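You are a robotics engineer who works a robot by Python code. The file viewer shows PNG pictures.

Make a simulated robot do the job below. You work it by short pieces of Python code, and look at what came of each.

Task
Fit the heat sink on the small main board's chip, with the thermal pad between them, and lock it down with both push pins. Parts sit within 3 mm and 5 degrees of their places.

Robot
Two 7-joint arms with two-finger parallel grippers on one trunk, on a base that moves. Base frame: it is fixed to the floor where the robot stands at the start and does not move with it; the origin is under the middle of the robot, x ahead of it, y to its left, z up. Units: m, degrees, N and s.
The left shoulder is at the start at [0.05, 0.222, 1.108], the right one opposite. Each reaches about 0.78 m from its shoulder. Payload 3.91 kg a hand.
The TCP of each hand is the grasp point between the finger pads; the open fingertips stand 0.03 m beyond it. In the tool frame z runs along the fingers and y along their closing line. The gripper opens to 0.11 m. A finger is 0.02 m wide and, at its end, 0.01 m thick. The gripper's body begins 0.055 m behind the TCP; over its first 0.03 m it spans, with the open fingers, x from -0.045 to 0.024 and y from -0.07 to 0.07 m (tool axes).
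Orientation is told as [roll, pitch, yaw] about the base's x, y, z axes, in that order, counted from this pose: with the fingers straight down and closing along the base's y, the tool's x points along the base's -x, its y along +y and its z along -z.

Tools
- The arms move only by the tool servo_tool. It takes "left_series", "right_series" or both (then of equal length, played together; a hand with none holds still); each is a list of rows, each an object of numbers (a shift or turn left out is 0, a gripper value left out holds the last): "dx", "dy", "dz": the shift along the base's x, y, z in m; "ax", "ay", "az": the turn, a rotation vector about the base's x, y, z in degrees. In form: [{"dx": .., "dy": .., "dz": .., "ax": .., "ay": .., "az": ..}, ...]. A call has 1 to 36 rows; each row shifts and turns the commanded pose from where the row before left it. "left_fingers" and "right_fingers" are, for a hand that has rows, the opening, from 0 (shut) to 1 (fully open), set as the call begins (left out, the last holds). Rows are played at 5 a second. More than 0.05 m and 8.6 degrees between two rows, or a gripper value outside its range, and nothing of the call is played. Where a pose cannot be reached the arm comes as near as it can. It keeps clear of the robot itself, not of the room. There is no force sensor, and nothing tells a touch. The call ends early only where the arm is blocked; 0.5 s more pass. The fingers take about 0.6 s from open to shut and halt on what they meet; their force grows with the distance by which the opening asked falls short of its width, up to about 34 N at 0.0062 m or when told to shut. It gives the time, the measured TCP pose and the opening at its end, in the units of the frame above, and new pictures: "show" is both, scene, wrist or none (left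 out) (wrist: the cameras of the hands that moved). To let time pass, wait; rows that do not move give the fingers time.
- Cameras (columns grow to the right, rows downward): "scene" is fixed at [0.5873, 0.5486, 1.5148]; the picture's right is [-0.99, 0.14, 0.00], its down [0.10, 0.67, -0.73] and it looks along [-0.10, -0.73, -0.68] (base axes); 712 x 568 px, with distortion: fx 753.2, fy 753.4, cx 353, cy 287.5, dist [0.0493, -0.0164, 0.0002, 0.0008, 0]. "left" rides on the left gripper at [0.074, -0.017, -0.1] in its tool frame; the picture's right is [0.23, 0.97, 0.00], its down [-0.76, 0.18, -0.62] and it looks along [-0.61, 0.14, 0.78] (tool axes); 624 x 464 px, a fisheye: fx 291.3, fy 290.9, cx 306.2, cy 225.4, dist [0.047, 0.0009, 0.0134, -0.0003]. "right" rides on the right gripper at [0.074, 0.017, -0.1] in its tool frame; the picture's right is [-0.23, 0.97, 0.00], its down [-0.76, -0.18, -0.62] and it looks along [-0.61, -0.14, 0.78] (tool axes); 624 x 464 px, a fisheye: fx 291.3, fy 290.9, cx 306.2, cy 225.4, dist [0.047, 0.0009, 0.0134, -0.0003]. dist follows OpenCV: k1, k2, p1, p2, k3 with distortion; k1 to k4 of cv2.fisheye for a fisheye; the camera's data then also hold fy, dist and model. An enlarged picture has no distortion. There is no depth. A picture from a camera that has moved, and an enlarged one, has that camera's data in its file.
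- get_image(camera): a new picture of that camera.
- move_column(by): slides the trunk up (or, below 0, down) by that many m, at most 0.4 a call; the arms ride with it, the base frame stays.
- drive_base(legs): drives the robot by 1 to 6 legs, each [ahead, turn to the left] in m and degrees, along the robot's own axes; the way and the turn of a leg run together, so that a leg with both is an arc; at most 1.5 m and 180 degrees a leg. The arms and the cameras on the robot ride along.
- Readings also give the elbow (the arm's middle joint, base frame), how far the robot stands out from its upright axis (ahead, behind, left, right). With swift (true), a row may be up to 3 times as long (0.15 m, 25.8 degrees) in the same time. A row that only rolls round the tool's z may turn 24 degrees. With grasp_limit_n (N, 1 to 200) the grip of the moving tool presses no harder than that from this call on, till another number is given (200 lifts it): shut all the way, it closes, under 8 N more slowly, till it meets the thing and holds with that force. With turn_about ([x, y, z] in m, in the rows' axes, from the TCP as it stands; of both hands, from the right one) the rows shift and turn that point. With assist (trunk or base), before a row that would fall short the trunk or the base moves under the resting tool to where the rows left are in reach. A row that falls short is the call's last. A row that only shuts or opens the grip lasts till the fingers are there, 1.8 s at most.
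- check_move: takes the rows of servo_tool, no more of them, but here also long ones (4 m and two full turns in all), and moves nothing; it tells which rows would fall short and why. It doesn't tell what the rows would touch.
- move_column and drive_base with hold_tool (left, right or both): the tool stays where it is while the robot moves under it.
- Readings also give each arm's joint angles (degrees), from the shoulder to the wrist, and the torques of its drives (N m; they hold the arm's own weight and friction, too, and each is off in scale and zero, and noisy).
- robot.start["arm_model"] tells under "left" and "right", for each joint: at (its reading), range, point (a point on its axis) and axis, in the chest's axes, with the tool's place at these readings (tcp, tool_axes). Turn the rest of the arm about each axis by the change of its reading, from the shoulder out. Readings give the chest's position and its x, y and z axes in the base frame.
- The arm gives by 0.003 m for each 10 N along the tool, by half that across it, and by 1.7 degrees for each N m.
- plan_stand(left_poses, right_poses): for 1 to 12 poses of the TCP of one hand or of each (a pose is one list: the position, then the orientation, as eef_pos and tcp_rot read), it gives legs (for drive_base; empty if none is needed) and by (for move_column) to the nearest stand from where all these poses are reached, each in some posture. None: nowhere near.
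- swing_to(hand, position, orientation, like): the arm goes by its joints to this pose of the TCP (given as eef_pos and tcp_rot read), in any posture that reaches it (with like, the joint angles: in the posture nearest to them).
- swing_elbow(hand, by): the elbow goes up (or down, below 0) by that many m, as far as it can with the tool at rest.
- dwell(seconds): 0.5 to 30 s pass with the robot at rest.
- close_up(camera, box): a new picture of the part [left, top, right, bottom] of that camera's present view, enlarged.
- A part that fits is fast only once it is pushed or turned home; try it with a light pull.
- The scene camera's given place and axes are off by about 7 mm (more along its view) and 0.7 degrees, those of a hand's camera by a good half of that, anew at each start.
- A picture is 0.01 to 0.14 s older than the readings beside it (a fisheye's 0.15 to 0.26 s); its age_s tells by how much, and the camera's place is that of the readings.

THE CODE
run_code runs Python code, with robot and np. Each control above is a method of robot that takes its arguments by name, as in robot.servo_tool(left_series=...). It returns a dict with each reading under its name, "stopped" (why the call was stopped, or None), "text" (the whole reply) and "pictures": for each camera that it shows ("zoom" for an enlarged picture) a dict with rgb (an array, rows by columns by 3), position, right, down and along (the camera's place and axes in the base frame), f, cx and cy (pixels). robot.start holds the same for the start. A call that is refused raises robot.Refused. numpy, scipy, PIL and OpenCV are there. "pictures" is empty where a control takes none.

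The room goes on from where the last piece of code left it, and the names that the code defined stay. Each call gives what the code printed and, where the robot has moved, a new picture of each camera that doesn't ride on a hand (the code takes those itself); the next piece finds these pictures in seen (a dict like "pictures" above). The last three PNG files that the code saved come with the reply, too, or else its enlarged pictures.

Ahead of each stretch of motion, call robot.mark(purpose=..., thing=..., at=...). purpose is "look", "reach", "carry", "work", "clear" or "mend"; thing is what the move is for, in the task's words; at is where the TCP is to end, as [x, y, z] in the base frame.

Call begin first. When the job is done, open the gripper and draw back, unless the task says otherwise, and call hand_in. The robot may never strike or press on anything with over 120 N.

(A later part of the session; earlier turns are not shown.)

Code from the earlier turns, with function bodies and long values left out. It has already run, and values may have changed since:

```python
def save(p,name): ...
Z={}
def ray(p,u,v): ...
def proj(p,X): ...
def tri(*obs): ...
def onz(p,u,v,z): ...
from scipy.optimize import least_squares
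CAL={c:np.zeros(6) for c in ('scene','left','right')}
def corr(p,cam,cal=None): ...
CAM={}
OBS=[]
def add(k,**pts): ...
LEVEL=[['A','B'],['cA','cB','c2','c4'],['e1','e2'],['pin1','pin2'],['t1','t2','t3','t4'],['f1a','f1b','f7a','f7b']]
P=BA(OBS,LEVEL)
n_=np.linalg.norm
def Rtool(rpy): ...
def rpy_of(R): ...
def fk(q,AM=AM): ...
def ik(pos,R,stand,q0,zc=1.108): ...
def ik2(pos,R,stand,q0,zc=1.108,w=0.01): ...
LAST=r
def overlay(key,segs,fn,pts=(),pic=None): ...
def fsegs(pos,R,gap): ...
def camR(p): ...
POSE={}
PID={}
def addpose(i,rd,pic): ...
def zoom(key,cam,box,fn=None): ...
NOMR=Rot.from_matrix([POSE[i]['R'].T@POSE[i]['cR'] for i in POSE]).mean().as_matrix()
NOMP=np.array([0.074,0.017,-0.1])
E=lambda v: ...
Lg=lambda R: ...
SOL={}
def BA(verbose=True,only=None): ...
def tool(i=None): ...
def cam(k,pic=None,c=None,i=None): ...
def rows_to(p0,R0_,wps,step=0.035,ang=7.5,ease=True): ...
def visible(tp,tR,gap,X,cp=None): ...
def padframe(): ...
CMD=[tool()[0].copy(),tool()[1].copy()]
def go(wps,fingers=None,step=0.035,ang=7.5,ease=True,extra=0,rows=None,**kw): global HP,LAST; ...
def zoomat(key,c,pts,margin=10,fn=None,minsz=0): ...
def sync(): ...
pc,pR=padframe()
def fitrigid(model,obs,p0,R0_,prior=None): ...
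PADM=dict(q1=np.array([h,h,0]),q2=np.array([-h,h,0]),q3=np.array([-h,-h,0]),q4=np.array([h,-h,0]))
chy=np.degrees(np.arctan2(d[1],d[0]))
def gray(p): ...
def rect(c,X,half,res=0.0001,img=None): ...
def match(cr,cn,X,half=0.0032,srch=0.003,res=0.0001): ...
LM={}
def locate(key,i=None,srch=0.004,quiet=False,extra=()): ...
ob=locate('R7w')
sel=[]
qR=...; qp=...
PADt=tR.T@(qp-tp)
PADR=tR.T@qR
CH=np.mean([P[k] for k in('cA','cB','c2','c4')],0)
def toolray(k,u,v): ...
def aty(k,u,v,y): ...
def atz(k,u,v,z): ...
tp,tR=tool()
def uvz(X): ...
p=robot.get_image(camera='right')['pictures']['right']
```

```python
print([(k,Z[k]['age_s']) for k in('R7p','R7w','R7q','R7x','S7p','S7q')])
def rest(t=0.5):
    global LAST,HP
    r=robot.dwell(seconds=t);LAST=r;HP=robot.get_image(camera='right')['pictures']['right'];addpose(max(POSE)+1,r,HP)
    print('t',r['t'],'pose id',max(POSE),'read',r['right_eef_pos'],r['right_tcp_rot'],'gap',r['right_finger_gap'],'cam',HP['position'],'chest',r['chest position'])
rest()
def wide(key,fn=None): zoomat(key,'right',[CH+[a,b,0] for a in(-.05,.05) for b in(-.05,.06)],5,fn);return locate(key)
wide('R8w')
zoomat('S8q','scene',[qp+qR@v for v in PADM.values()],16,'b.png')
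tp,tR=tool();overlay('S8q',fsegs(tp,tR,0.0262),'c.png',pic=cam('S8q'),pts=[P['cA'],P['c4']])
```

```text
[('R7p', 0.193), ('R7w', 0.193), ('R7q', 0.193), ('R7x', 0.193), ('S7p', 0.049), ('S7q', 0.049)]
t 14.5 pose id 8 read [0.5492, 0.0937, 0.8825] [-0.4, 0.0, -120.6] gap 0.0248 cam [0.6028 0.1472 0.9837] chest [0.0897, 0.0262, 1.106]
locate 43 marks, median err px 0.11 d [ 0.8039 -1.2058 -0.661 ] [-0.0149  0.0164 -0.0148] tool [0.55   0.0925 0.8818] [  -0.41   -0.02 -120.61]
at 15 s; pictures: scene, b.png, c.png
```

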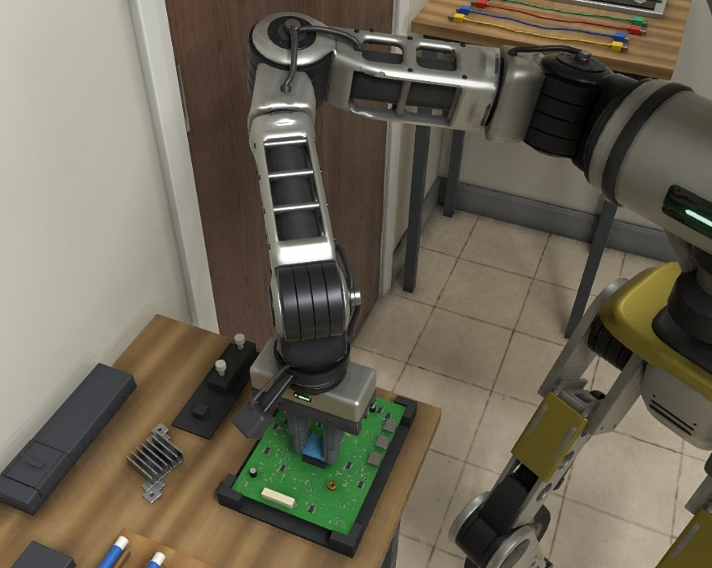

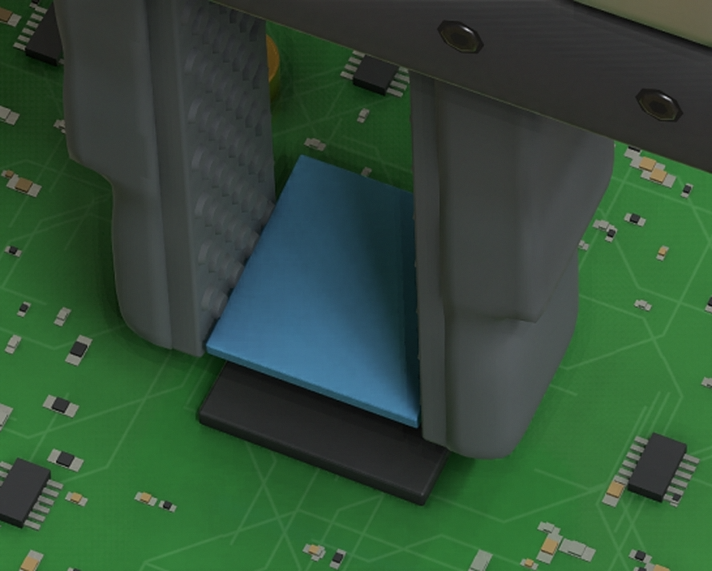

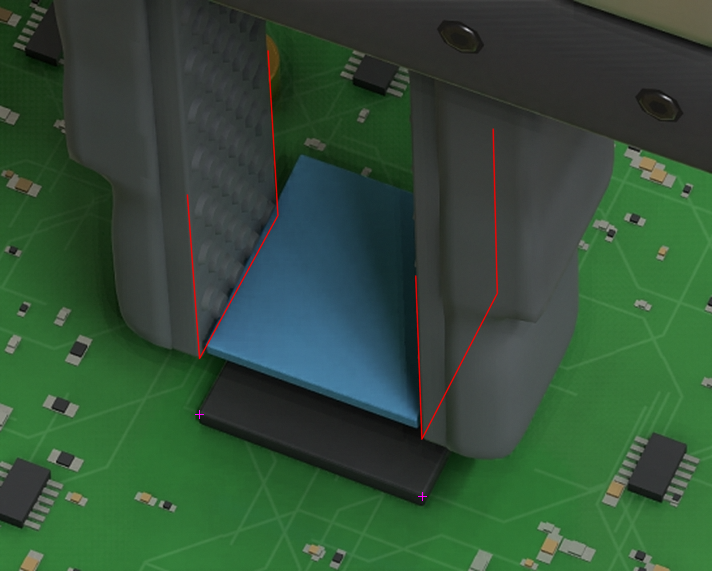

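```python
import inspect,copy
# stale hand pictures: give those poses loose priors; scene pictures get a pose of their own
for i in (1,2,3,4,7):
    POSE[i]['loose']=3.0;POSE[-i]=dict(POSE[i]);POSE[-i]['loose']=1.0
    for k in Z:
        if CAM[k]=='scene' and PID.get(k)==i: PID[k]=-i
def BA(verbose=True,only=None):
    names=sorted({o[1] for o in OBS if o[1][0]!='F'});keys=sorted({o[0] for o in OBS});ids=sorted({PID[k] for k in keys})
    blocks=[('scene',6),('left',6),('right',6),('nom',6),('fing',3)]+[(('pose',i),6) for i in ids]+[(n,3) for n in names]
    off={};x0=[]
    for b,m in blocks:
        off[b]=slice(len(x0),len(x0)+m)
        if b in SOL: v=SOL[b]
        elif m==3: v=P[b] if b in P else tri(*[(cam(k),u,w) for k,n,u,w in OBS if n==b])[0]
        else: v=np.zeros(m)
        x0+=list(v)
    byk={k:[o for o in OBS if o[0]==k] for k in keys};CR={k:camR(Z[k]) for k in keys}
    def res(x,raw=False):
        g=lambda b:x[off[b]]
        T={i:(POSE[i]['p']+g(('pose',i))[:3],E(g(('pose',i))[3:])@POSE[i]['R']) for i in ids}
        nP=NOMP+g('nom')[:3];nR=NOMR@E(g('nom')[3:]);r=[];ro=[];Ec={c:E(g(c)[3:]) for c in CAL};f=g('fing')
        for k in keys:
            c=CAM[k];tp,tR=T[PID[k]]
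            if c=='right': cp=tp+tR@nP;cR=tR@nR
            else: cp=np.array(Z[k]['position']);cR=CR[k]
            cp=cp+cR@g(c)[:3];cR=cR@Ec[c]
            X=[tp+tR@np.array([(1 if n[2]=='p' else -1)*(0.01+f[0]),(1 if n[1]=='p' else -1)*(POSE[PID[k]]['gap']/2+f[1]),0.03+f[2]]) if n[0]=='F' else g(n) for _,n,u,v in byk[k]]
            c3=(np.array(X)-cp)@cR;e=c3[:,:2]/c3[:,2:]*Z[k]['f']+[Z[k]['cx'],Z[k]['cy']]-np.array([o[2:] for o in byk[k]])
            ro+=list(zip(byk[k],e));r+=list((e/np.array([[2.5 if o[1][0]=='F' else 0.5 if o[1][0]=='m' else 1.2] for o in byk[k]])).ravel())
        if raw: return ro
        for c in CAL:
            s=(0.005,np.radians(.5)) if c=='scene' else (0.0027,np.radians(.27))
            r+=list(g(c)[:3]/s[0])+list(g(c)[3:]/s[1])
        r+=list(g('nom')[:3]/0.0003)+list(g('nom')[3:]/0.002)+list(f/[0.0007,0.0005,0.0005])
        for i in ids:
            tp,tR=T[i];q=POSE[i];L=q.get('loose',1)
            r+=list(g(('pose',i))[:3]/0.0008/L)+list(g(('pose',i))[3:]/0.0015/L)
            r+=list((tp+tR@nP-q['cp'])/0.0008/L)+list(Lg(tR@nR@q['cR'].T)/0.0015/L)
        for gr in LEVEL:
            gr=[n for n in gr if n in off]
            for n in gr[1:]: r.append((g(n)[2]-g(gr[0])[2])/0.0001)
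        return np.array(r)
    s=least_squares(res,np.array(x0),x_scale=0.001,loss='soft_l1',f_scale=2.0,max_nfev=25)
    for b,m in blocks: SOL[b]=s.x[off[b]].copy()
    for c in CAL: CAL[c]=SOL[c]
    for n in names: P[n]=SOL[n]
    for n,(X,o,e) in list(LM.items()):
        Y,e=tri(*[(cam(k),a,b) for k,a,b in o]);LM[n]=(Y,o,max(e))
    sd=np.sqrt(np.diag(np.linalg.pinv(s.jac.T@s.jac)))
    for c in CAL: print(c,CAL[c][:3]*1000,np.degrees(CAL[c][3:]))
    print('fing',SOL['fing']*1000,'map err',np.median([v[2] for v in LM.values()]))
    for i in ids: print('pose',i,(SOL[('pose',i)][:3]*1000).round(2),np.degrees(SOL[('pose',i)][3:]).round(2))
    for n in names:
        if (only is None and n[0]!='m') or (only and n in only): print(n,P[n],np.round(sd[off[n]]*1000,2))
    ro=res(s.x,True);print('rms',np.sqrt(np.mean([e**2 for o,e in ro])))
    for o,e in ro:
        if np.abs(e).max()>3.5: print(o,e)
def addmarks(key,ob):
    for n,X,uv in ob:
        if n in sel: OBS.append((key,n,*uv))
addmarks('R8w',locate('R8w'))
OBS[:]=[o for o in OBS if not(o[0]=='R7p' and o[1][0]=='F')]
add('S8q',Fpp=(202,357),Fmp=(423,438))
add('R7q',Fpp=(466,109),Fmp=(102,189))
BA(only=['A','B','cA','cB','c2','c4','e1','e2','pin1','pin2'])
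locate('R8w');sync()
CH=np.mean([P[k] for k in('cA','cB','c2','c4')],0)
qp,qR=fitrigid(PADM,[(cam('S6p'),'q1',205,257),(cam('S6p'),'q2',315,225),(cam('S6p'),'q4',394,324),(cam('R6p'),'q1',431,171),(cam('R6p'),'q4',143,236),(cam('R6p'),'q3',216,481)],pc,pR)
tp,tR=tool(6);PADt=tR.T@(qp-tp);PADR=tR.T@qR;print(PADt*1000,np.degrees(Lg(PADR)))
tp,tR=tool();print('pad uvz',uvz(tp+tR@PADt),'tip',uvz(tp+tR@[0,0,0.03]))
```

```text
locate 43 marks, median err px 0.11 d [ 0.8041 -1.2058 -0.6606] [-0.015   0.0163 -0.0148] tool [0.55   0.0925 0.8818] [  -0.41   -0.02 -120.61]
scene [ 3.321  -7.8594 -3.5182] [-0.8491  0.4206 -0.5179]
left [-0.2016 -0.2155 -1.4596] [-0.0971 -0.2929  0.1884]
right [ 0.6681  0.2734 -2.673 ] [ 0.2192 -0.1687 -0.0438]
fing [-0.2089  0.5891  0.0889] map err 0.05369128254134294
pose -7 [ 0.72 -0.93  0.4 ] [ 0.03  0.02 -0.02]
pose -4 [-0.31 -0.63 -0.24] [-0.02  0.03 -0.01]
pose -3 [-1.63 -0.37  0.23] [0.02 0.   0.01]
pose -2 [-0.13 -0.35  0.04] [ 0.06 -0.08 -0.01]
pose -1 [-0.52 -0.8   0.16] [ 0.02 -0.02  0.04]
pose 0 [ 0.19 -0.11  0.12] [ 0.04  0.08 -0.04]
pose 1 [-0.22 -1.11 -0.47] [-0.06 -0.03 -0.  ]
pose 2 [-1.16 -0.21  0.44] [0.1  0.04 0.34]
pose 3 [-1.42  0.22  0.65] [ 0.07 -0.01  0.02]
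pose 4 [-1.33 -1.11  2.08] [-0.04  0.1   0.05]
pose 6 [-0.17 -0.98  0.78] [ 0.01 -0.01  0.06]
pose 7 [ 1.77 -1.4   2.39] [ 0.04 -0.05 -0.02]
pose 8 [ 0.69 -1.16 -0.02] [-0.01  0.02  0.01]
A [0.5382 0.1291 0.8438] [0.3  0.38 0.56]
B [0.5582 0.0499 0.8438] [0.28 0.36 0.56]
c2 [0.5301 0.0849 0.8414] [0.29 0.37 0.56]
c4 [0.5664 0.0941 0.8413] [0.29 0.36 0.56]
cA [0.5436 0.1077 0.8413] [0.3  0.37 0.56]
cB [0.5528 0.0714 0.8413] [0.29 0.36 0.56]
e1 [0.7189 0.0211 0.8228] [0.36 0.4  0.59]
e2 [0.7229 0.1028 0.8228] [0.38 0.42 0.59]
pin1 [ 0.6242 -0.0745  0.858 ] [0.34 0.43 0.59]
pin2 [ 0.6473 -0.0357  0.8581] [0.32 0.38 0.59]
rms 0.8507508461730899
('R7q', 'Fmp', 102, 189) [-4.1581 -1.9809]
('pins', 'pin2', 259, 324) [-1.2731  3.7269]
locate 43 marks, median err px 0.08 d [ 0.7361 -1.1404  0.0798] [-0.0046  0.0244  0.0035] tool [0.5499 0.0926 0.8826] [  -0.42   -0.02 -120.6 ]
sync [-0.9364  0.1398 -1.1754] [ 0.1559 -0.0754  0.0463]
fit res [ 2.8  0.2 -1.2  0.3  1.8 -0.3  1.9  0.1 -0.6 -2.7  0.6  1. ]
[-2.603   0.0929 25.6464] [ 1.0589 -6.0203  0.1808]
pad uvz [-0.1634  0.8711 15.5831] tip [-0.2943  3.4725 11.2296]
at 15 s; pictures: none, as the robot has not moved
```

```python
tp,tR=tool();RP=Rtool([0,0,chy-90]);T=CH-RP@np.array([PADt[0],PADt[1],0.03])+[0,0,0.0005]
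r=go([(T,RP)],step=0.005,extra=1)
wide('R9w');tp,tR=tool();print('pad uvz',uvz(tp+tR@PADt),'tip',uvz(tp+tR@[0,0,0.03]))
zoomat('S9q','scene',[P[k] for k in('cA','cB','c2','c4')],16,'b.png')
zoomat('R9q','right',[P[k] for k in('cA','cB','c2','c4')],16,'a.png')
```

```text
rows 5 stopped None t 15.6 pose id 9
 cmd [0.5495 0.0918 0.8719] [   0.      0.   -120.73] 
 read [0.5496, 0.0923, 0.8723] [0.1, 0.2, -120.6] gap 0.0248
 q [101.0, 44.9, -112.5, 107.7, -87.1, 73.6, 33.6] tau [10.08, -1.55, 5.29, -0.95, 0.26, -0.05, -0.15] chest [0.0896, 0.0261, 1.106]
locate 43 marks, median err px 0.08 d [ 0.1215 -0.8616  0.6961] [-0.0306 -0.0689  0.0346] tool [0.5497 0.0914 0.873 ] [   0.17    0.21 -120.57]
pad uvz [ 0.4919 -0.1007  5.9898] tip [0.4045 2.5179 1.6455]
at 16 s; pictures: scene, b.png, a.png
```

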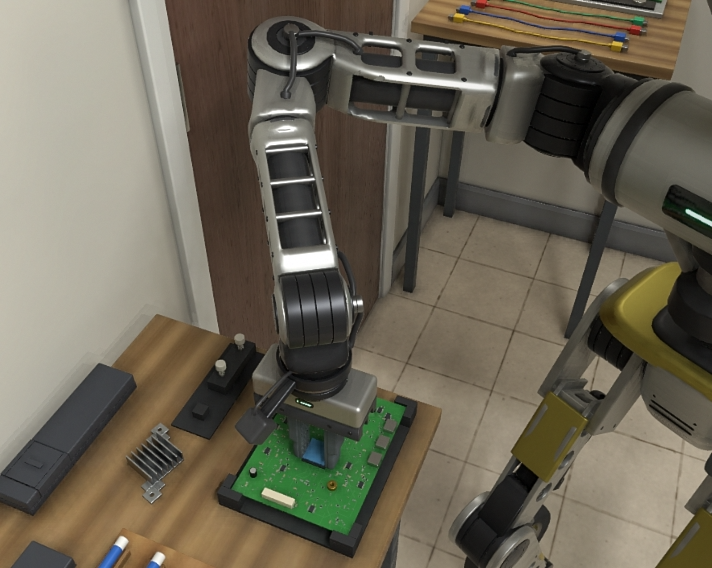

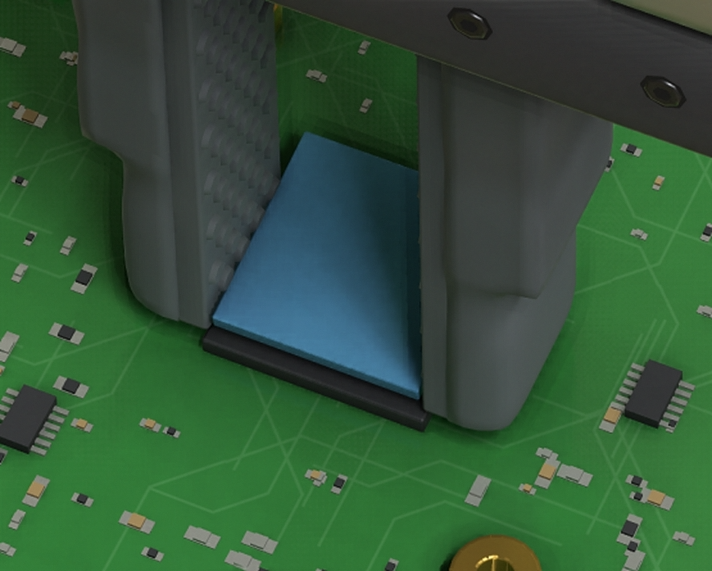

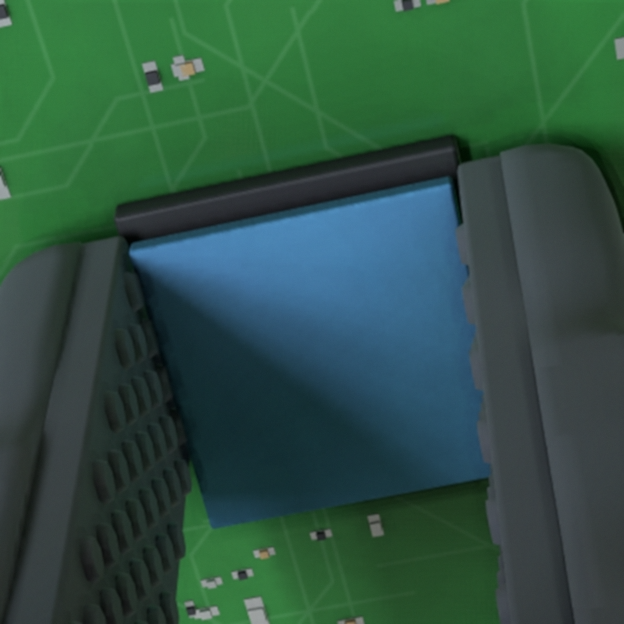

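```python
U=np.array([np.cos(np.radians(chy)),np.sin(np.radians(chy)),0]);V=np.array([-U[1],U[0],0]);ZZ=np.array([0,0,1.])
r=go([(CMD[0]-0.0012*ZZ-0.0003*U,CMD[1])])
robot.mark(purpose='clear',thing='thermal pad',at=[float(v) for v in CMD[0]+[0,0,0.03]])
r=go(None,rows=[dict(dx=0.0)],fingers=0.31)
wide('R11w');tp,tR=tool();print('tip',uvz(tp+tR@[0,0,0.03]))
zoomat('S11q','scene',[P[k] for k in('cA','cB','c2','c4')],16,'b.png')
zoomat('R11q','right',[P[k] for k in('cA','cB','c2','c4')],16,'a.png')
```

```text
rows 1 stopped None t 16.0 pose id 10
 cmd [0.5492 0.092  0.8707] [   0.      0.   -120.73] 
 read [0.5496, 0.0923, 0.8723] [0.1, 0.2, -120.6] gap 0.0248
 q [100.9, 44.9, -112.5, 107.7, -87.1, 73.6, 33.5] tau [8.68, -1.54, 4.67, -1.47, 0.03, -0.28, -0.24] chest [0.0895, 0.0261, 1.106]
rows 1 stopped None t 16.7 pose id 11
 cmd [0.5492 0.092  0.8707] [   0.      0.   -120.73] 
 read [0.5481, 0.094, 0.8703] [0.1, 0.2, -120.5] gap 0.0344
 q [100.7, 44.7, -112.6, 107.6, -87.3, 73.4, 33.6] tau [10.61, -1.15, 5.94, -1.57, 0.06, 0.04, -0.14] chest [0.0896, 0.0263, 1.1059]
locate 42 marks, median err px 0.08 d [ 1.2147 -2.5603 -0.2534] [-0.081  -0.0209 -0.0487] tool [0.5493 0.0914 0.87  ] [   0.16    0.14 -120.55]
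tip [ 0.046   2.2754 -1.3042]
at 17 s; pictures: scene, b.png, a.png
```

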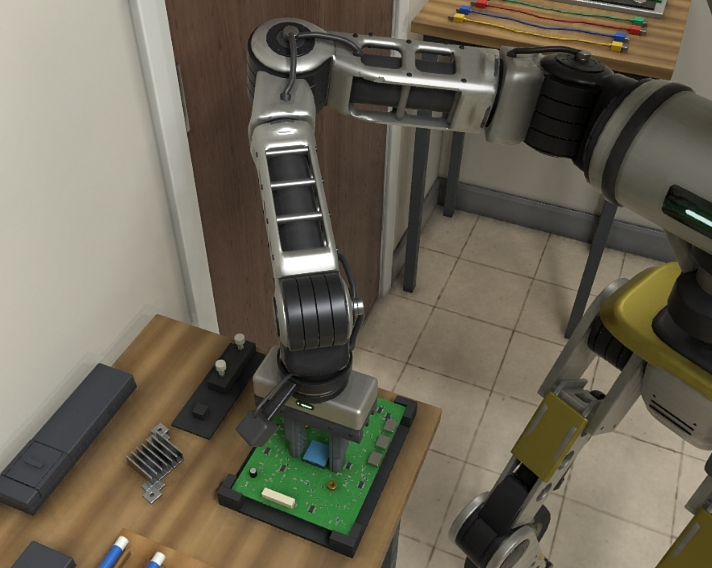

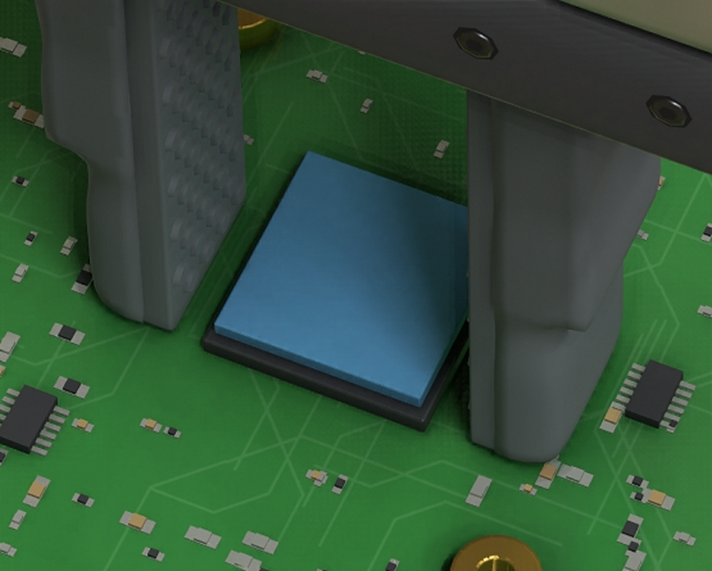

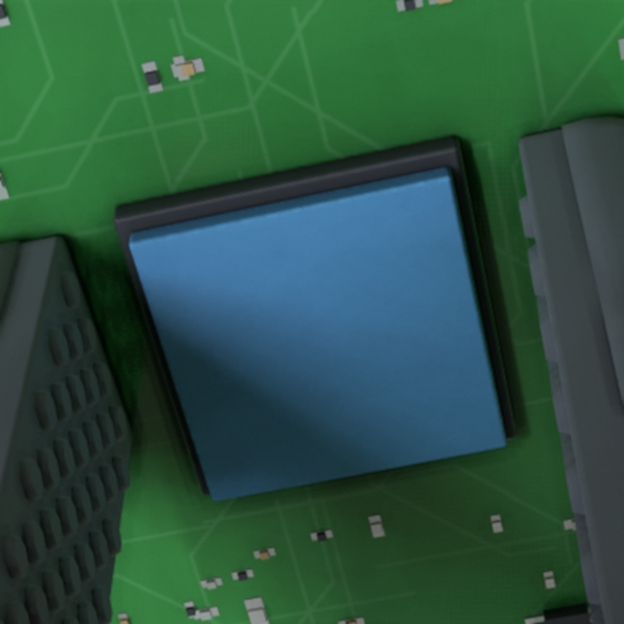

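```python
for uv in((448,176),(131,246),(214,499),(506,447)): print('pad corner',uvz(onz(cam('R11q'),*uv,CH[2]+0.002)))
sync()
SC=(P['e1']+P['e2'])/2;d=P['f7a']-P['f7b']+P['f1a']-P['f1b'];sy=np.degrees(np.arctan2(d[1],d[0]))
fc=np.mean([P[k] for k in('f1a','f1b','f7a','f7b')],0);print(SC,fc,sy)
RS=Rtool([0,0,sy]);GS=np.array([SC[0],SC[1],fc[2]-0.010+0.03])
robot.mark(purpose='reach',thing='heat sink',at=[float(v) for v in GS])
wps=[(CMD[0]+[0.002,0,0.028],CMD[1]),(np.array([0.62,0.08,0.915]),Rtool([0,0,-88])),(GS+[-0.008,0.001,0.045],Rtool([0,0,sy-3])),(GS+[0,0,0.030],RS)]
rows=rows_to(CMD[0],CMD[1],wps,0.028,7.5);print(robot.check_move(right_series=rows)['text'])
r=go(None,rows=rows,extra=1)
zoomat('R12s','right',[P[k] for k in('e1','e2','f1a','f7b')],14,'a.png')
zoomat('S12s','scene',[P[k] for k in('e1','e2','f1a','f7b')]+[GS],18,'b.png');save(HP,'c.png')
```

```text
pad corner [12.3738 11.8698  2.    ]
pad corner [-12.2062  11.5252   2.    ]
pad corner [-12.1123 -12.8727   2.    ]
pad corner [ 12.5889 -13.1262   2.    ]
sync [ 0.1007 -0.527  -0.6044] [ 0.0401 -0.2087  0.1851]
[0.7209 0.0619 0.8228] [0.7208 0.0619 0.8358] -47.69091464606473
every row is in reach
rows 13 stopped None t 19.6 pose id 12
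 cmd [0.7209 0.0619 0.8858] [  0.     0.   -47.69] 
 read [0.7199, 0.0625, 0.8862] [-0.3, -0.3, -48.1] gap 0.0344
 q [95.1, 40.8, -106.2, 66.8, -81.5, 80.0, -75.1] tau [13.98, -0.04, 5.34, -1.61, 0.05, -0.01, -0.12] chest [0.0901, 0.0267, 1.1081]
at 20 s; pictures: scene, a.png, b.png, c.png
```

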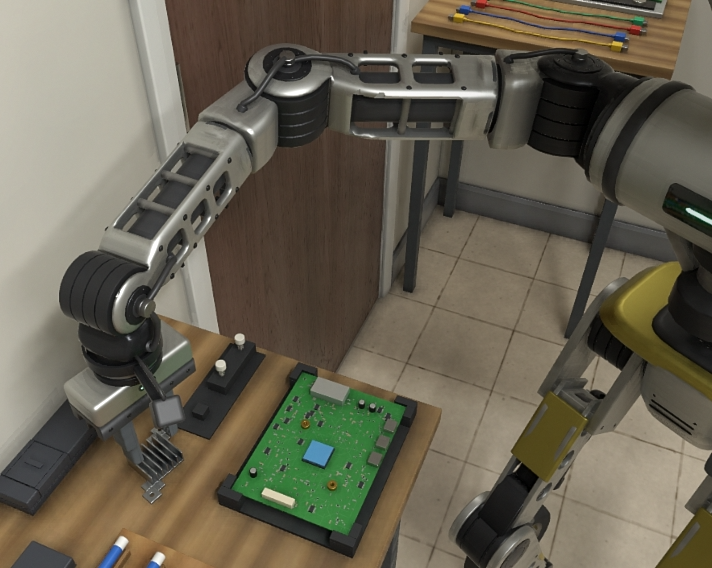

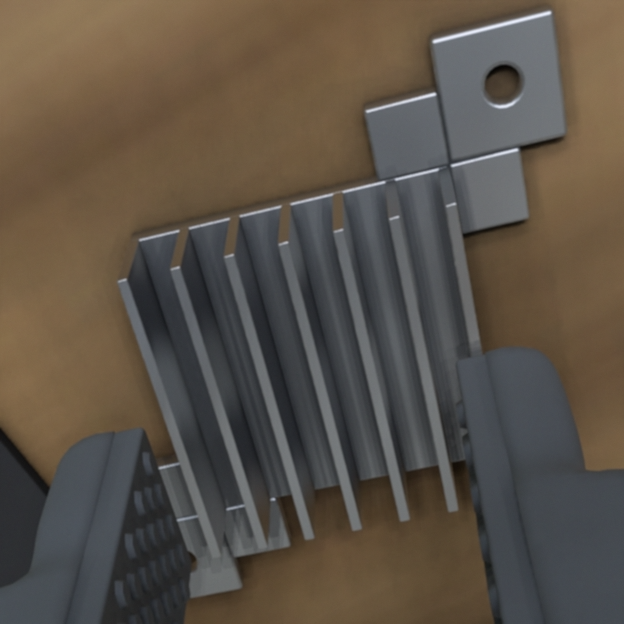

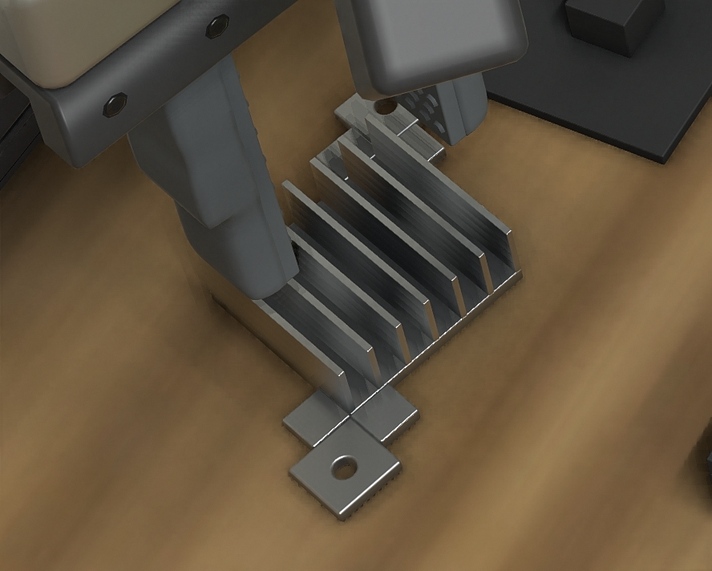

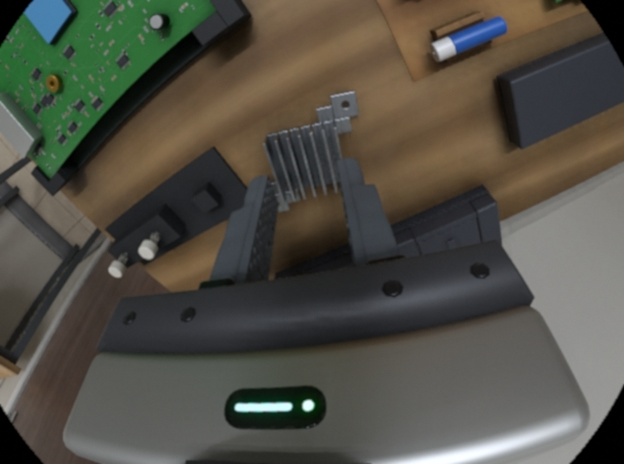

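```python
zoomat('R12k','right',[P[k] for k in('pin1','pin2','k1','k2','k3')],8,'a.png')
zoomat('R12b','right',[P['B'],P['cB']+[0.03,0.03,0],P['B']+[0.04,0,0]],10,'b.png')
zoomat('R12t','right',[P[k] for k in('t2','k1','t1')],12,'c.png')
ob=locate('R12b')
```

```text
locate 22 marks, median err px 0.23 d [-0.0487 -0.1798 -0.2732] [ 0.0941 -0.0723 -0.0727] tool [0.7199 0.0623 0.8859] [ -0.18  -0.28 -48.17]
at 20 s; pictures: a.png, b.png, c.png
```

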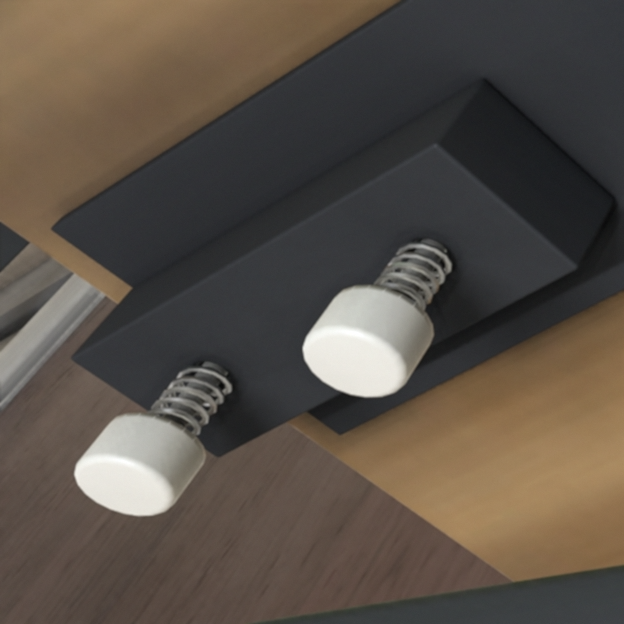

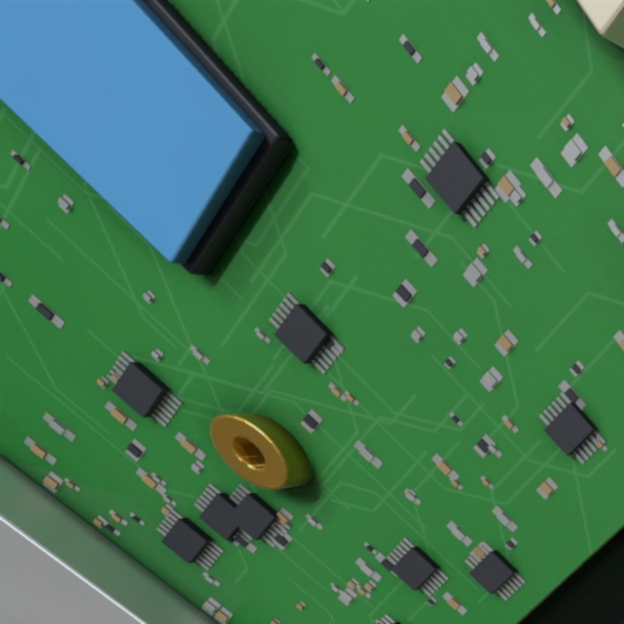

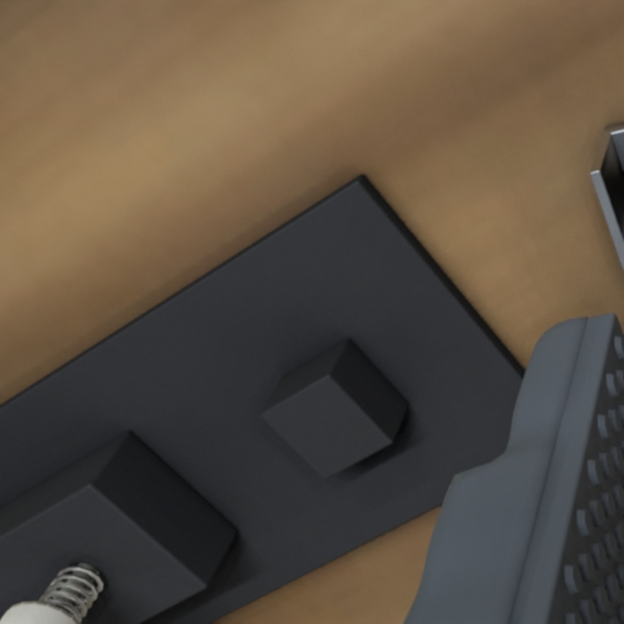

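```python
addmarks('R12b',ob)
add('R12b',B=(249.5,453))
add('R12k',pin2=(354,361),pin1=(123,484),k1=(438,144),k2=(579,267),k3=(72,357),t3=(52,229))
add('R12t',t2=(361,178))
add('R12s',e2=(504,86),f7b=(122.5,280),f1b=(451,205),Fmp=(144,427),Fpp=(456,361))
add('S12s',Fpp=(300,273),Fmp=(449,149))
BA(only=['A','B','cA','cB','c2','c4','e1','e2','pin1','pin2','k1','f1a','f1b','f7a','f7b','t1']);sync()
CH=np.mean([P[k] for k in('cA','cB','c2','c4')],0)
SC=(P['e1']+P['e2'])/2;d=P['f7a']-P['f7b']+P['f1a']-P['f1b'];sy=np.degrees(np.arctan2(d[1],d[0]))
fc=np.mean([P[k] for k in('f1a','f1b','f7a','f7b')],0);print(SC,fc,sy)
d=P['e2']-P['e1'];print('ears',np.degrees(np.arctan2(d[1],d[0])),n_(d));d=P['A']-P['B'];print('bush',np.degrees(np.arctan2(d[1],d[0])),n_(d))
RS=Rtool([0,0,sy]);GS=np.array([SC[0],SC[1],fc[2]-0.009+0.03])
r=go([(GS,RS)],fingers=0.53,step=0.008,extra=1)
zoomat('R13s','right',[P[k] for k in('e1','e2','f1a','f7b')],14,'a.png')
zoomat('S13s','scene',[P[k] for k in('e1','e2','f1a','f7b')],18,'b.png')
```

```text
scene [ 3.7798 -8.2453 -3.2374] [-0.8745  0.3884 -0.481 ]
left [-0.0719 -0.3078 -1.2927] [-0.1252 -0.3239  0.2012]
right [ 0.7498  0.2374 -2.8057] [ 0.2077 -0.1779 -0.0572]
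fing [-0.2169  0.6006  0.0809] map err 0.054277690502755174
pose -7 [ 0.79 -0.98  0.46] [ 0.03  0.03 -0.01]
pose -4 [-0.24 -0.73 -0.16] [-0.02  0.03  0.  ]
pose -3 [-1.58 -0.46  0.32] [0.02 0.   0.02]
pose -2 [-0.16 -0.4   0.11] [ 0.05 -0.08 -0.01]
pose -1 [-0.65 -0.83  0.25] [ 0.01 -0.02  0.04]
pose 0 [ 0.15 -0.05  0.14] [ 0.04  0.07 -0.05]
pose 1 [-0.2  -0.96 -0.49] [-0.09 -0.05 -0.02]
pose 2 [-1.17 -0.26  0.5 ] [0.09 0.   0.31]
pose 3 [-1.33  0.13  0.79] [ 0.06 -0.    0.01]
pose 4 [-1.25 -1.21  2.18] [-0.02  0.09  0.03]
pose 6 [-0.06 -1.08  0.88] [ 0.01 -0.01  0.06]
pose 7 [ 1.83 -1.5   2.44] [ 0.06 -0.05 -0.03]
pose 8 [ 0.76 -1.25  0.03] [-0.    0.03  0.01]
pose 12 [-0.25 -0.21 -0.65] [ 0.07 -0.06 -0.01]
A [0.5383 0.1291 0.8439] [0.29 0.34 0.54]
B [0.5583 0.0499 0.8439] [0.26 0.32 0.54]
c2 [0.5302 0.0849 0.8415] [0.28 0.33 0.54]
c4 [0.5665 0.0941 0.8414] [0.27 0.33 0.54]
cA [0.5437 0.1076 0.8415] [0.28 0.33 0.54]
cB [0.5529 0.0713 0.8415] [0.27 0.33 0.54]
e1 [0.7189 0.021  0.823 ] [0.32 0.35 0.56]
e2 [0.723  0.1025 0.823 ] [0.33 0.36 0.57]
f1a [0.7499 0.06   0.836 ] [0.35 0.38 0.55]
f1b [0.7219 0.0907 0.836 ] [0.32 0.36 0.55]
f7a [0.7199 0.0328 0.836 ] [0.32 0.36 0.55]
f7b [0.6919 0.0636 0.836 ] [0.3  0.34 0.55]
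k1 [ 0.645  -0.0172  0.8376] [0.28 0.33 0.55]
pin1 [ 0.6242 -0.0745  0.8581] [0.3  0.38 0.55]
pin2 [ 0.6474 -0.0358  0.8581] [0.28 0.34 0.55]
t1 [0.7069 0.0155 0.8223] [0.32 0.35 0.56]
rms 0.8817014291185179
('R7q', 'Fmp', 102, 189) [-4.1147 -1.6348]
('pins', 'pin2', 259, 324) [-1.0712  3.8586]
sync [-1.2315  0.3475 -0.2656] [-0.3571 -0.0409 -0.4249]
[0.721  0.0617 0.823 ] [0.7209 0.0618 0.836 ] -47.657516290762096
ears 87.1474871971144 0.08163284972053214
bush 104.1989562068717 0.08171319676486741
rows 6 stopped None t 21.1 pose id 13
 cmd [0.721  0.0617 0.857 ] [  0.     0.   -47.66] 
 read [0.7216, 0.0631, 0.857] [0.1, 0.0, -47.6] gap 0.0586
 q [91.9, 40.3, -106.4, 65.5, -82.3, 76.7, -76.2] tau [13.33, -0.23, 5.37, -2.03, 0.14, 0.01, -0.21] chest [0.0902, 0.0267, 1.1081]
at 21 s; pictures: scene, a.png, b.png
```

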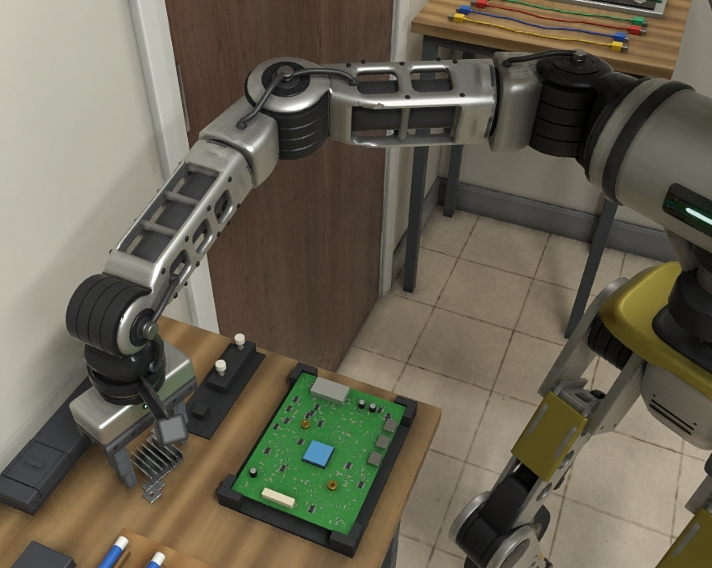

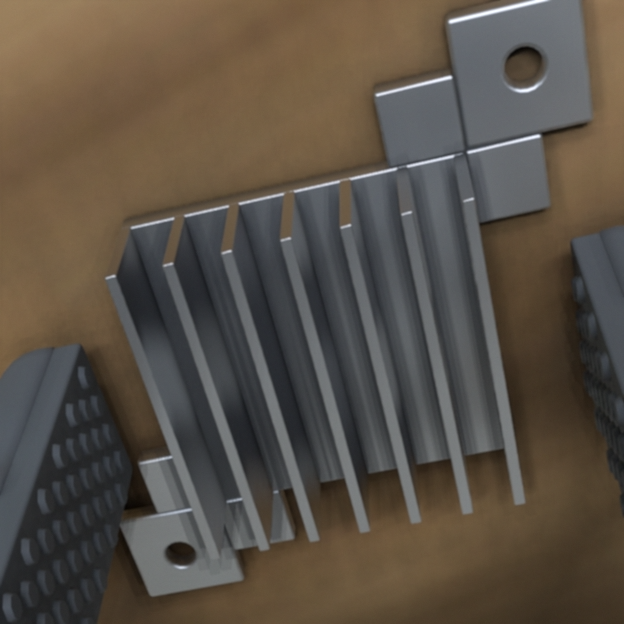

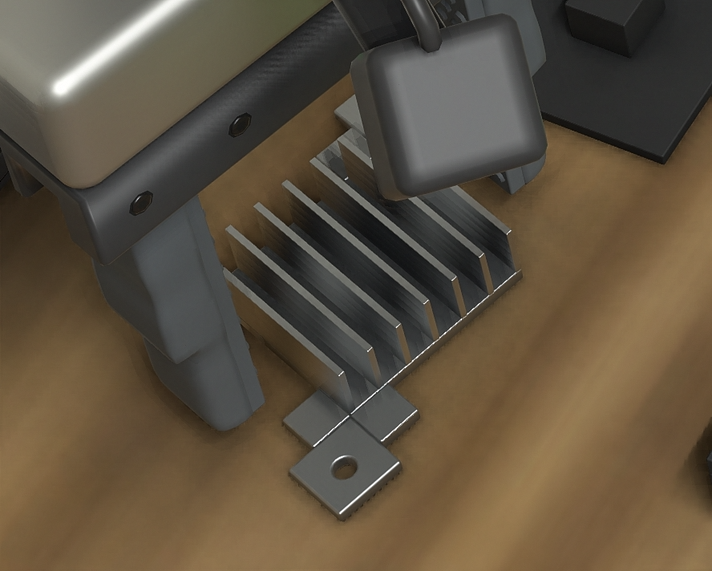

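```python
r=go(None,rows=[dict(dx=0.0)],fingers=0.0,grasp_limit_n=16)
zoomat('R14s','right',[P[k] for k in('e1','e2','f1a','f7b')],14,'a.png')
zoomat('S14s','scene',[P[k] for k in('e1','e2','f1a','f7b')],18,'b.png')
zoomat('R14b','right',[P['B'],P['cB']+[0.03,0.03,0],P['B']+[0.04,0,0]],10)
zoomat('R14k','right',[P[k] for k in('pin1','pin2','k1','k2','k3','t2')],8,'c.png')
ob=locate('R14b')
```

```text
rows 1 stopped None t 22.7 pose id 14
 cmd [0.721  0.0617 0.857 ] [  0.     0.   -47.66] 
 read [0.7216, 0.0631, 0.8569] [0.1, 0.0, -47.6] gap 0.0414
 q [91.9, 40.3, -106.4, 65.5, -82.3, 76.7, -76.2] tau [13.84, -0.55, 5.28, -1.77, 0.11, 0.07, -0.17] chest [0.0902, 0.0267, 1.1081]
locate 31 marks, median err px 0.32 d [ 0.2002 -0.632   1.3671] [ 0.1011 -0.0694 -0.0697] tool [0.7218 0.0625 0.8583] [  0.22   0.03 -47.67]
at 23 s; pictures: scene, a.png, b.png, c.png
```

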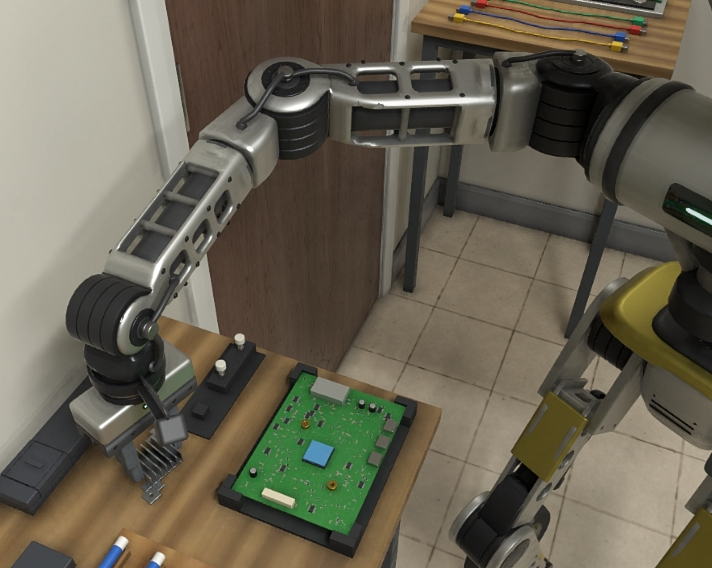

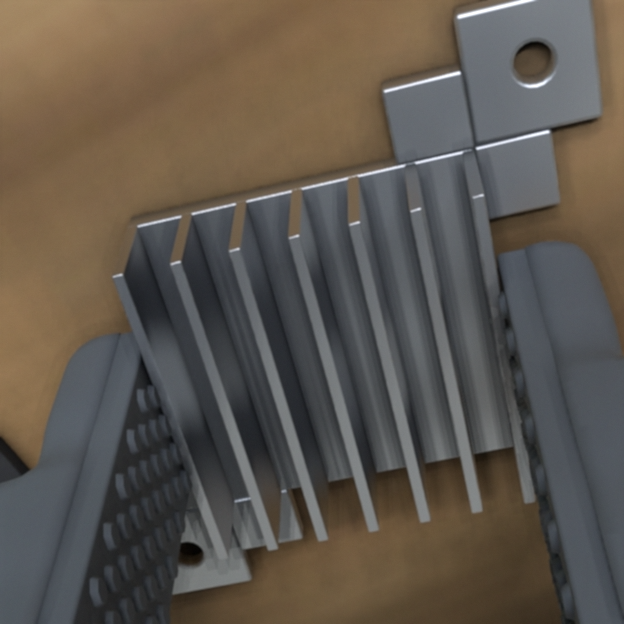

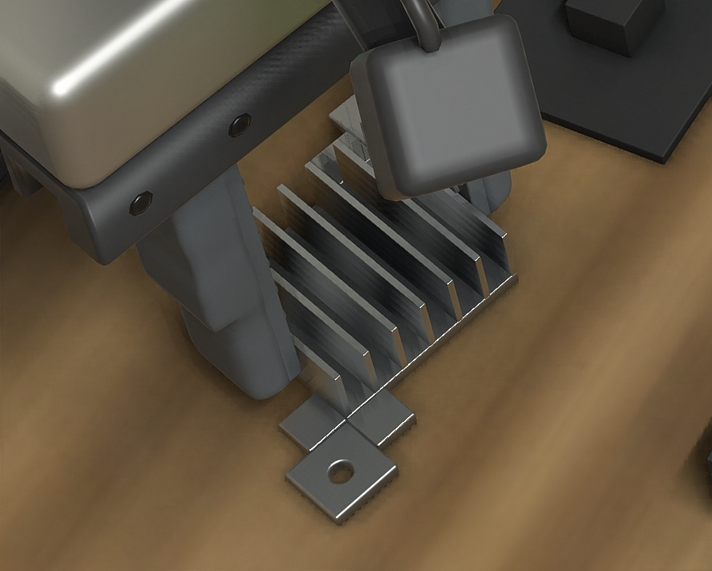

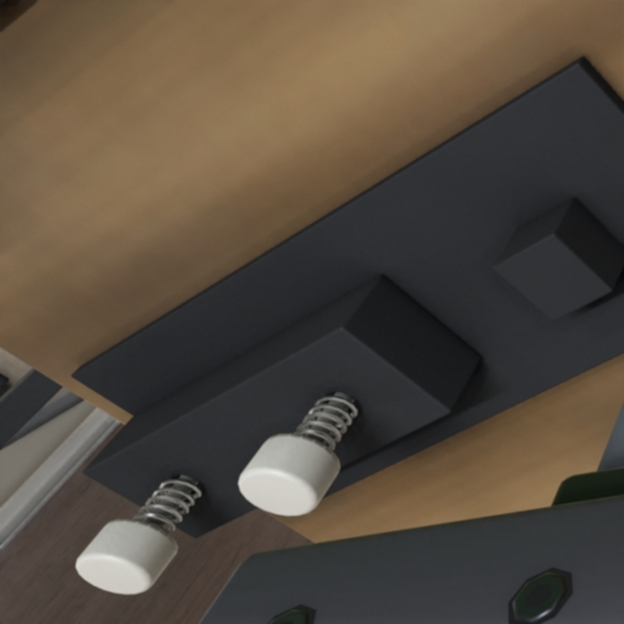

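```python
locate('R14b');ob=locate('R14b');addmarks('R14b',ob)
add('R14k',t2=(581,60),k1=(344,326),k2=(451,412),k3=(84,471),t3=(72,376),pin2=(278,492),pin1=(115,572))
BA(only=['A','B','pin1','pin2']);sync();CH=np.mean([P[k] for k in('cA','cB','c2','c4')],0)
SC=(P['e1']+P['e2'])/2;RS0=Rtool([0,0,sy])
SM={k:RS0.T@(P[k]-SC) for k in('e1','e2','f1a','f1b','f7a','f7b')};print({k:(v*1000).round(2) for k,v in SM.items()})
c1,c2=cam('R14s'),cam('S14s')
sp,sR=fitrigid(SM,[(c1,'e2',535,63),(c1,'e1',187,552),(c1,'f7b',118,276),(c1,'f1b',478,196),(c1,'f7a',222,558),(c1,'f1a',531,502),(c2,'e2',341,471),(c2,'f1b',338,377),(c2,'f7b',504,235)],SC,RS0)
tp,tR=tool();St=tR.T@(sp-tp);SR=tR.T@sR;print('world shift',(sp-SC)*1000,np.degrees(Lg(sR@RS0.T)),'in hand',St*1000,np.degrees(Lg(SR)))
d=P['A']-P['B'];e=P['e2']-P['e1'];fy=sy+np.degrees(np.arctan2(d[1],d[0])-np.arctan2(e[1],e[0]));print('final yaw',fy)
MID=(P['A']+P['B'])/2
print('table z',[tri((cam('a'),*a),(cam('R3s'),*b)) for a,b in [((308,535),(74,187))]])
```

```text
locate 31 marks, median err px 0.31 d [ 0.2021 -0.6319  1.3697] [ 0.1016 -0.0697 -0.0698] tool [0.7218 0.0625 0.8583] [  0.22   0.03 -47.67]
locate 31 marks, median err px 0.31 d [ 0.2022 -0.6318  1.3698] [ 0.1017 -0.0697 -0.0698] tool [0.7218 0.0625 0.8583] [  0.22   0.03 -47.67]
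scene [ 3.8749 -8.2387 -3.2586] [-0.876   0.3801 -0.4899]
left [-0.0211 -0.4939 -1.1753] [-0.1336 -0.3281  0.1768]
right [ 0.8033  0.1946 -2.7218] [ 0.2368 -0.182  -0.0622]
fing [-0.2211  0.6012  0.0621] map err 0.050954552943921365
pose -7 [ 0.8  -0.97  0.38] [ 0.04  0.03 -0.01]
pose -4 [-0.21 -0.67 -0.21] [-0.02  0.03  0.01]
pose -3 [-1.54 -0.41  0.27] [0.03 0.   0.03]
pose -2 [-0.15 -0.39  0.05] [ 0.05 -0.07 -0.  ]
pose -1 [-0.66 -0.83  0.19] [ 0.01 -0.02  0.05]
pose 0 [ 0.2  -0.02  0.11] [ 0.03  0.06 -0.03]
pose 1 [-0.23 -0.86 -0.62] [-0.1  -0.07  0.  ]
pose 2 [-1.21 -0.24  0.42] [ 0.07 -0.02  0.34]
pose 3 [-1.29  0.15  0.74] [0.05 0.   0.03]
pose 4 [-1.22 -1.18  2.12] [-0.02  0.09  0.04]
pose 6 [-0.02 -1.04  0.82] [ 0.01 -0.01  0.07]
pose 7 [ 1.84 -1.5   2.34] [ 0.05 -0.03 -0.01]
pose 8 [ 0.76 -1.25 -0.06] [-0.    0.03  0.02]
pose 12 [-0.21 -0.17 -0.73] [ 0.07 -0.05  0.  ]
pose 14 [-0.14 -0.82  0.93] [ 0.04 -0.05 -0.11]
A [0.5383 0.1291 0.8438] [0.28 0.32 0.53]
B [0.5583 0.0499 0.8438] [0.25 0.3  0.52]
pin1 [ 0.6243 -0.0745  0.858 ] [0.28 0.36 0.53]
pin2 [ 0.6474 -0.0358  0.858 ] [0.26 0.32 0.53]
rms 0.8754894869346136
('R7q', 'Fmp', 102, 189) [-4.127  -1.6205]
('pins', 'pin2', 259, 324) [-1.0174  3.7708]
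sync [0.4916 0.537  0.8322] [ 0.1098 -0.1262 -0.0537]
{'e1': array([-28.78, -28.96,   0.  ]), 'e2': array([28.78, 28.96, -0.  ]), 'f1a': array([-20.75,  20.22, -13.03]), 'f1b': array([ 20.76,  20.2 , -13.07]), 'f7a': array([-20.67, -20.25, -13.03]), 'f7b': array([ 20.97, -20.24, -13.02])}
fit res [-0.1  0.2  0.3  1.3 -0.6 -1.2  0.8  0.8  1.4 -0.5 -0.9 -1.1 -0.  -0.2 -0.6 -0.8  1.3 -0.5]
world shift [ 0.6275  0.52   -0.3135] [ 0.0645  0.4546 -0.0874] in hand [-0.0808  0.0307 35.2284] [0.4599 0.3574 0.0341]
final yaw -30.61299623039025
table z [(array([0.7196, 0.109 , 0.8143]), [np.float64(5.026459374090898), np.float64(5.0264593740909715)])]
at 23 s; pictures: none, as the robot has not moved
```

```python
RF=Rtool([0,0,fy])@SR.T
TF=np.array([MID[0],MID[1],MID[2]+0.003])-RF@St;print(TF,rpy_of(RF))
robot.mark(purpose='carry',thing='heat sink',at=[float(v) for v in TF])
wps=[(CMD[0]+[-0.003,0,0.028],CMD[1]),(np.array([0.675,0.069,0.910]),Rtool([0,0,-43])),(np.array([0.585,0.084,0.910]),Rtool([0,0,-34])),(TF+[0.003,0,0.016],RF),(TF+[0,0,0.006],RF)]
rows=rows_to(CMD[0],CMD[1],wps,0.022,6);print(robot.check_move(right_series=rows)['text'])
r=go(None,rows=rows,extra=2)
wide('R15w')
zoomat('R15s','right',[P[k] for k in('A','B')]+[MID+0.025*(a*U+b*V)+0.02*ZZ for a,b in((1,1),(-1,-1))],14,'a.png')
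zoomat('S15s','scene',[P[k] for k in('A','B')],22,'b.png')
```

```text
[0.5479 0.0894 0.8821] [  0.4598  -0.3575 -30.5803]
every row is in reach
rows 13 stopped None t 25.5 pose id 15
 cmd [0.5479 0.0894 0.8881] [  0.46  -0.36 -30.58] 
 read [0.5473, 0.0897, 0.8867] [0.5, -0.2, -30.3] gap 0.0
 q [101.1, 46.4, -109.3, 109.2, -86.8, 76.7, -56.4] tau [11.04, -1.0, 6.05, -1.61, 0.2, 0.14, -0.22] chest [0.0922, 0.0271, 1.1048]
locate 51 marks, median err px 0.08 d [ 0.4282 -0.6165  0.9204] [-0.0558 -0.0311 -0.0518] tool [0.5477 0.0891 0.8876] [  0.47  -0.26 -30.35]
at 26 s; pictures: scene, a.png, b.png
```

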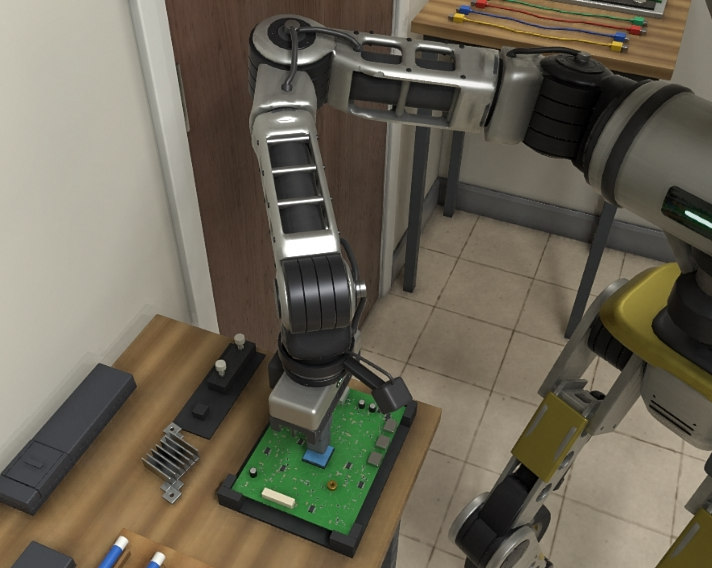

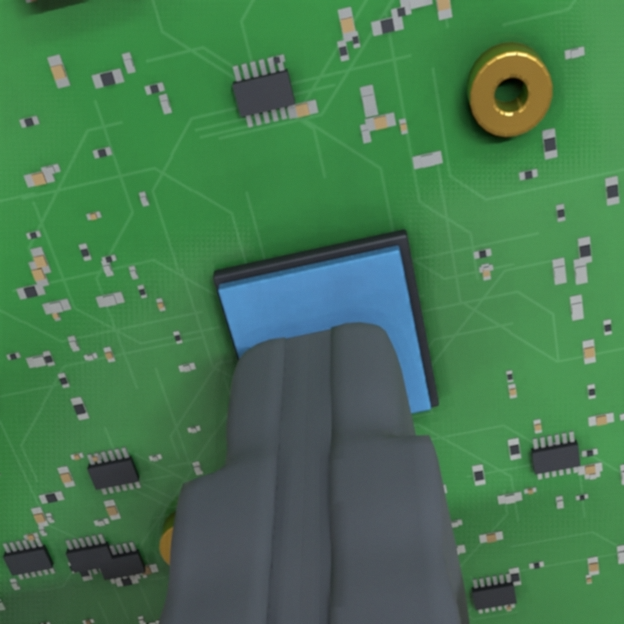

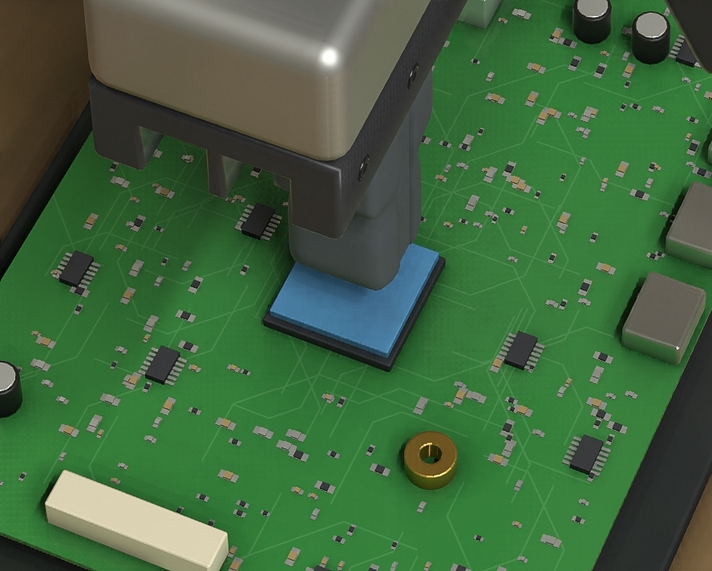

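```python
zoom('S15k','scene',[122,412,222,512],'a.png')
zoom('S15t','scene',[165,325,275,440],'b.png')
save(HP,'c.png')
```

```text
at 26 s; pictures: a.png, b.png, c.png
```

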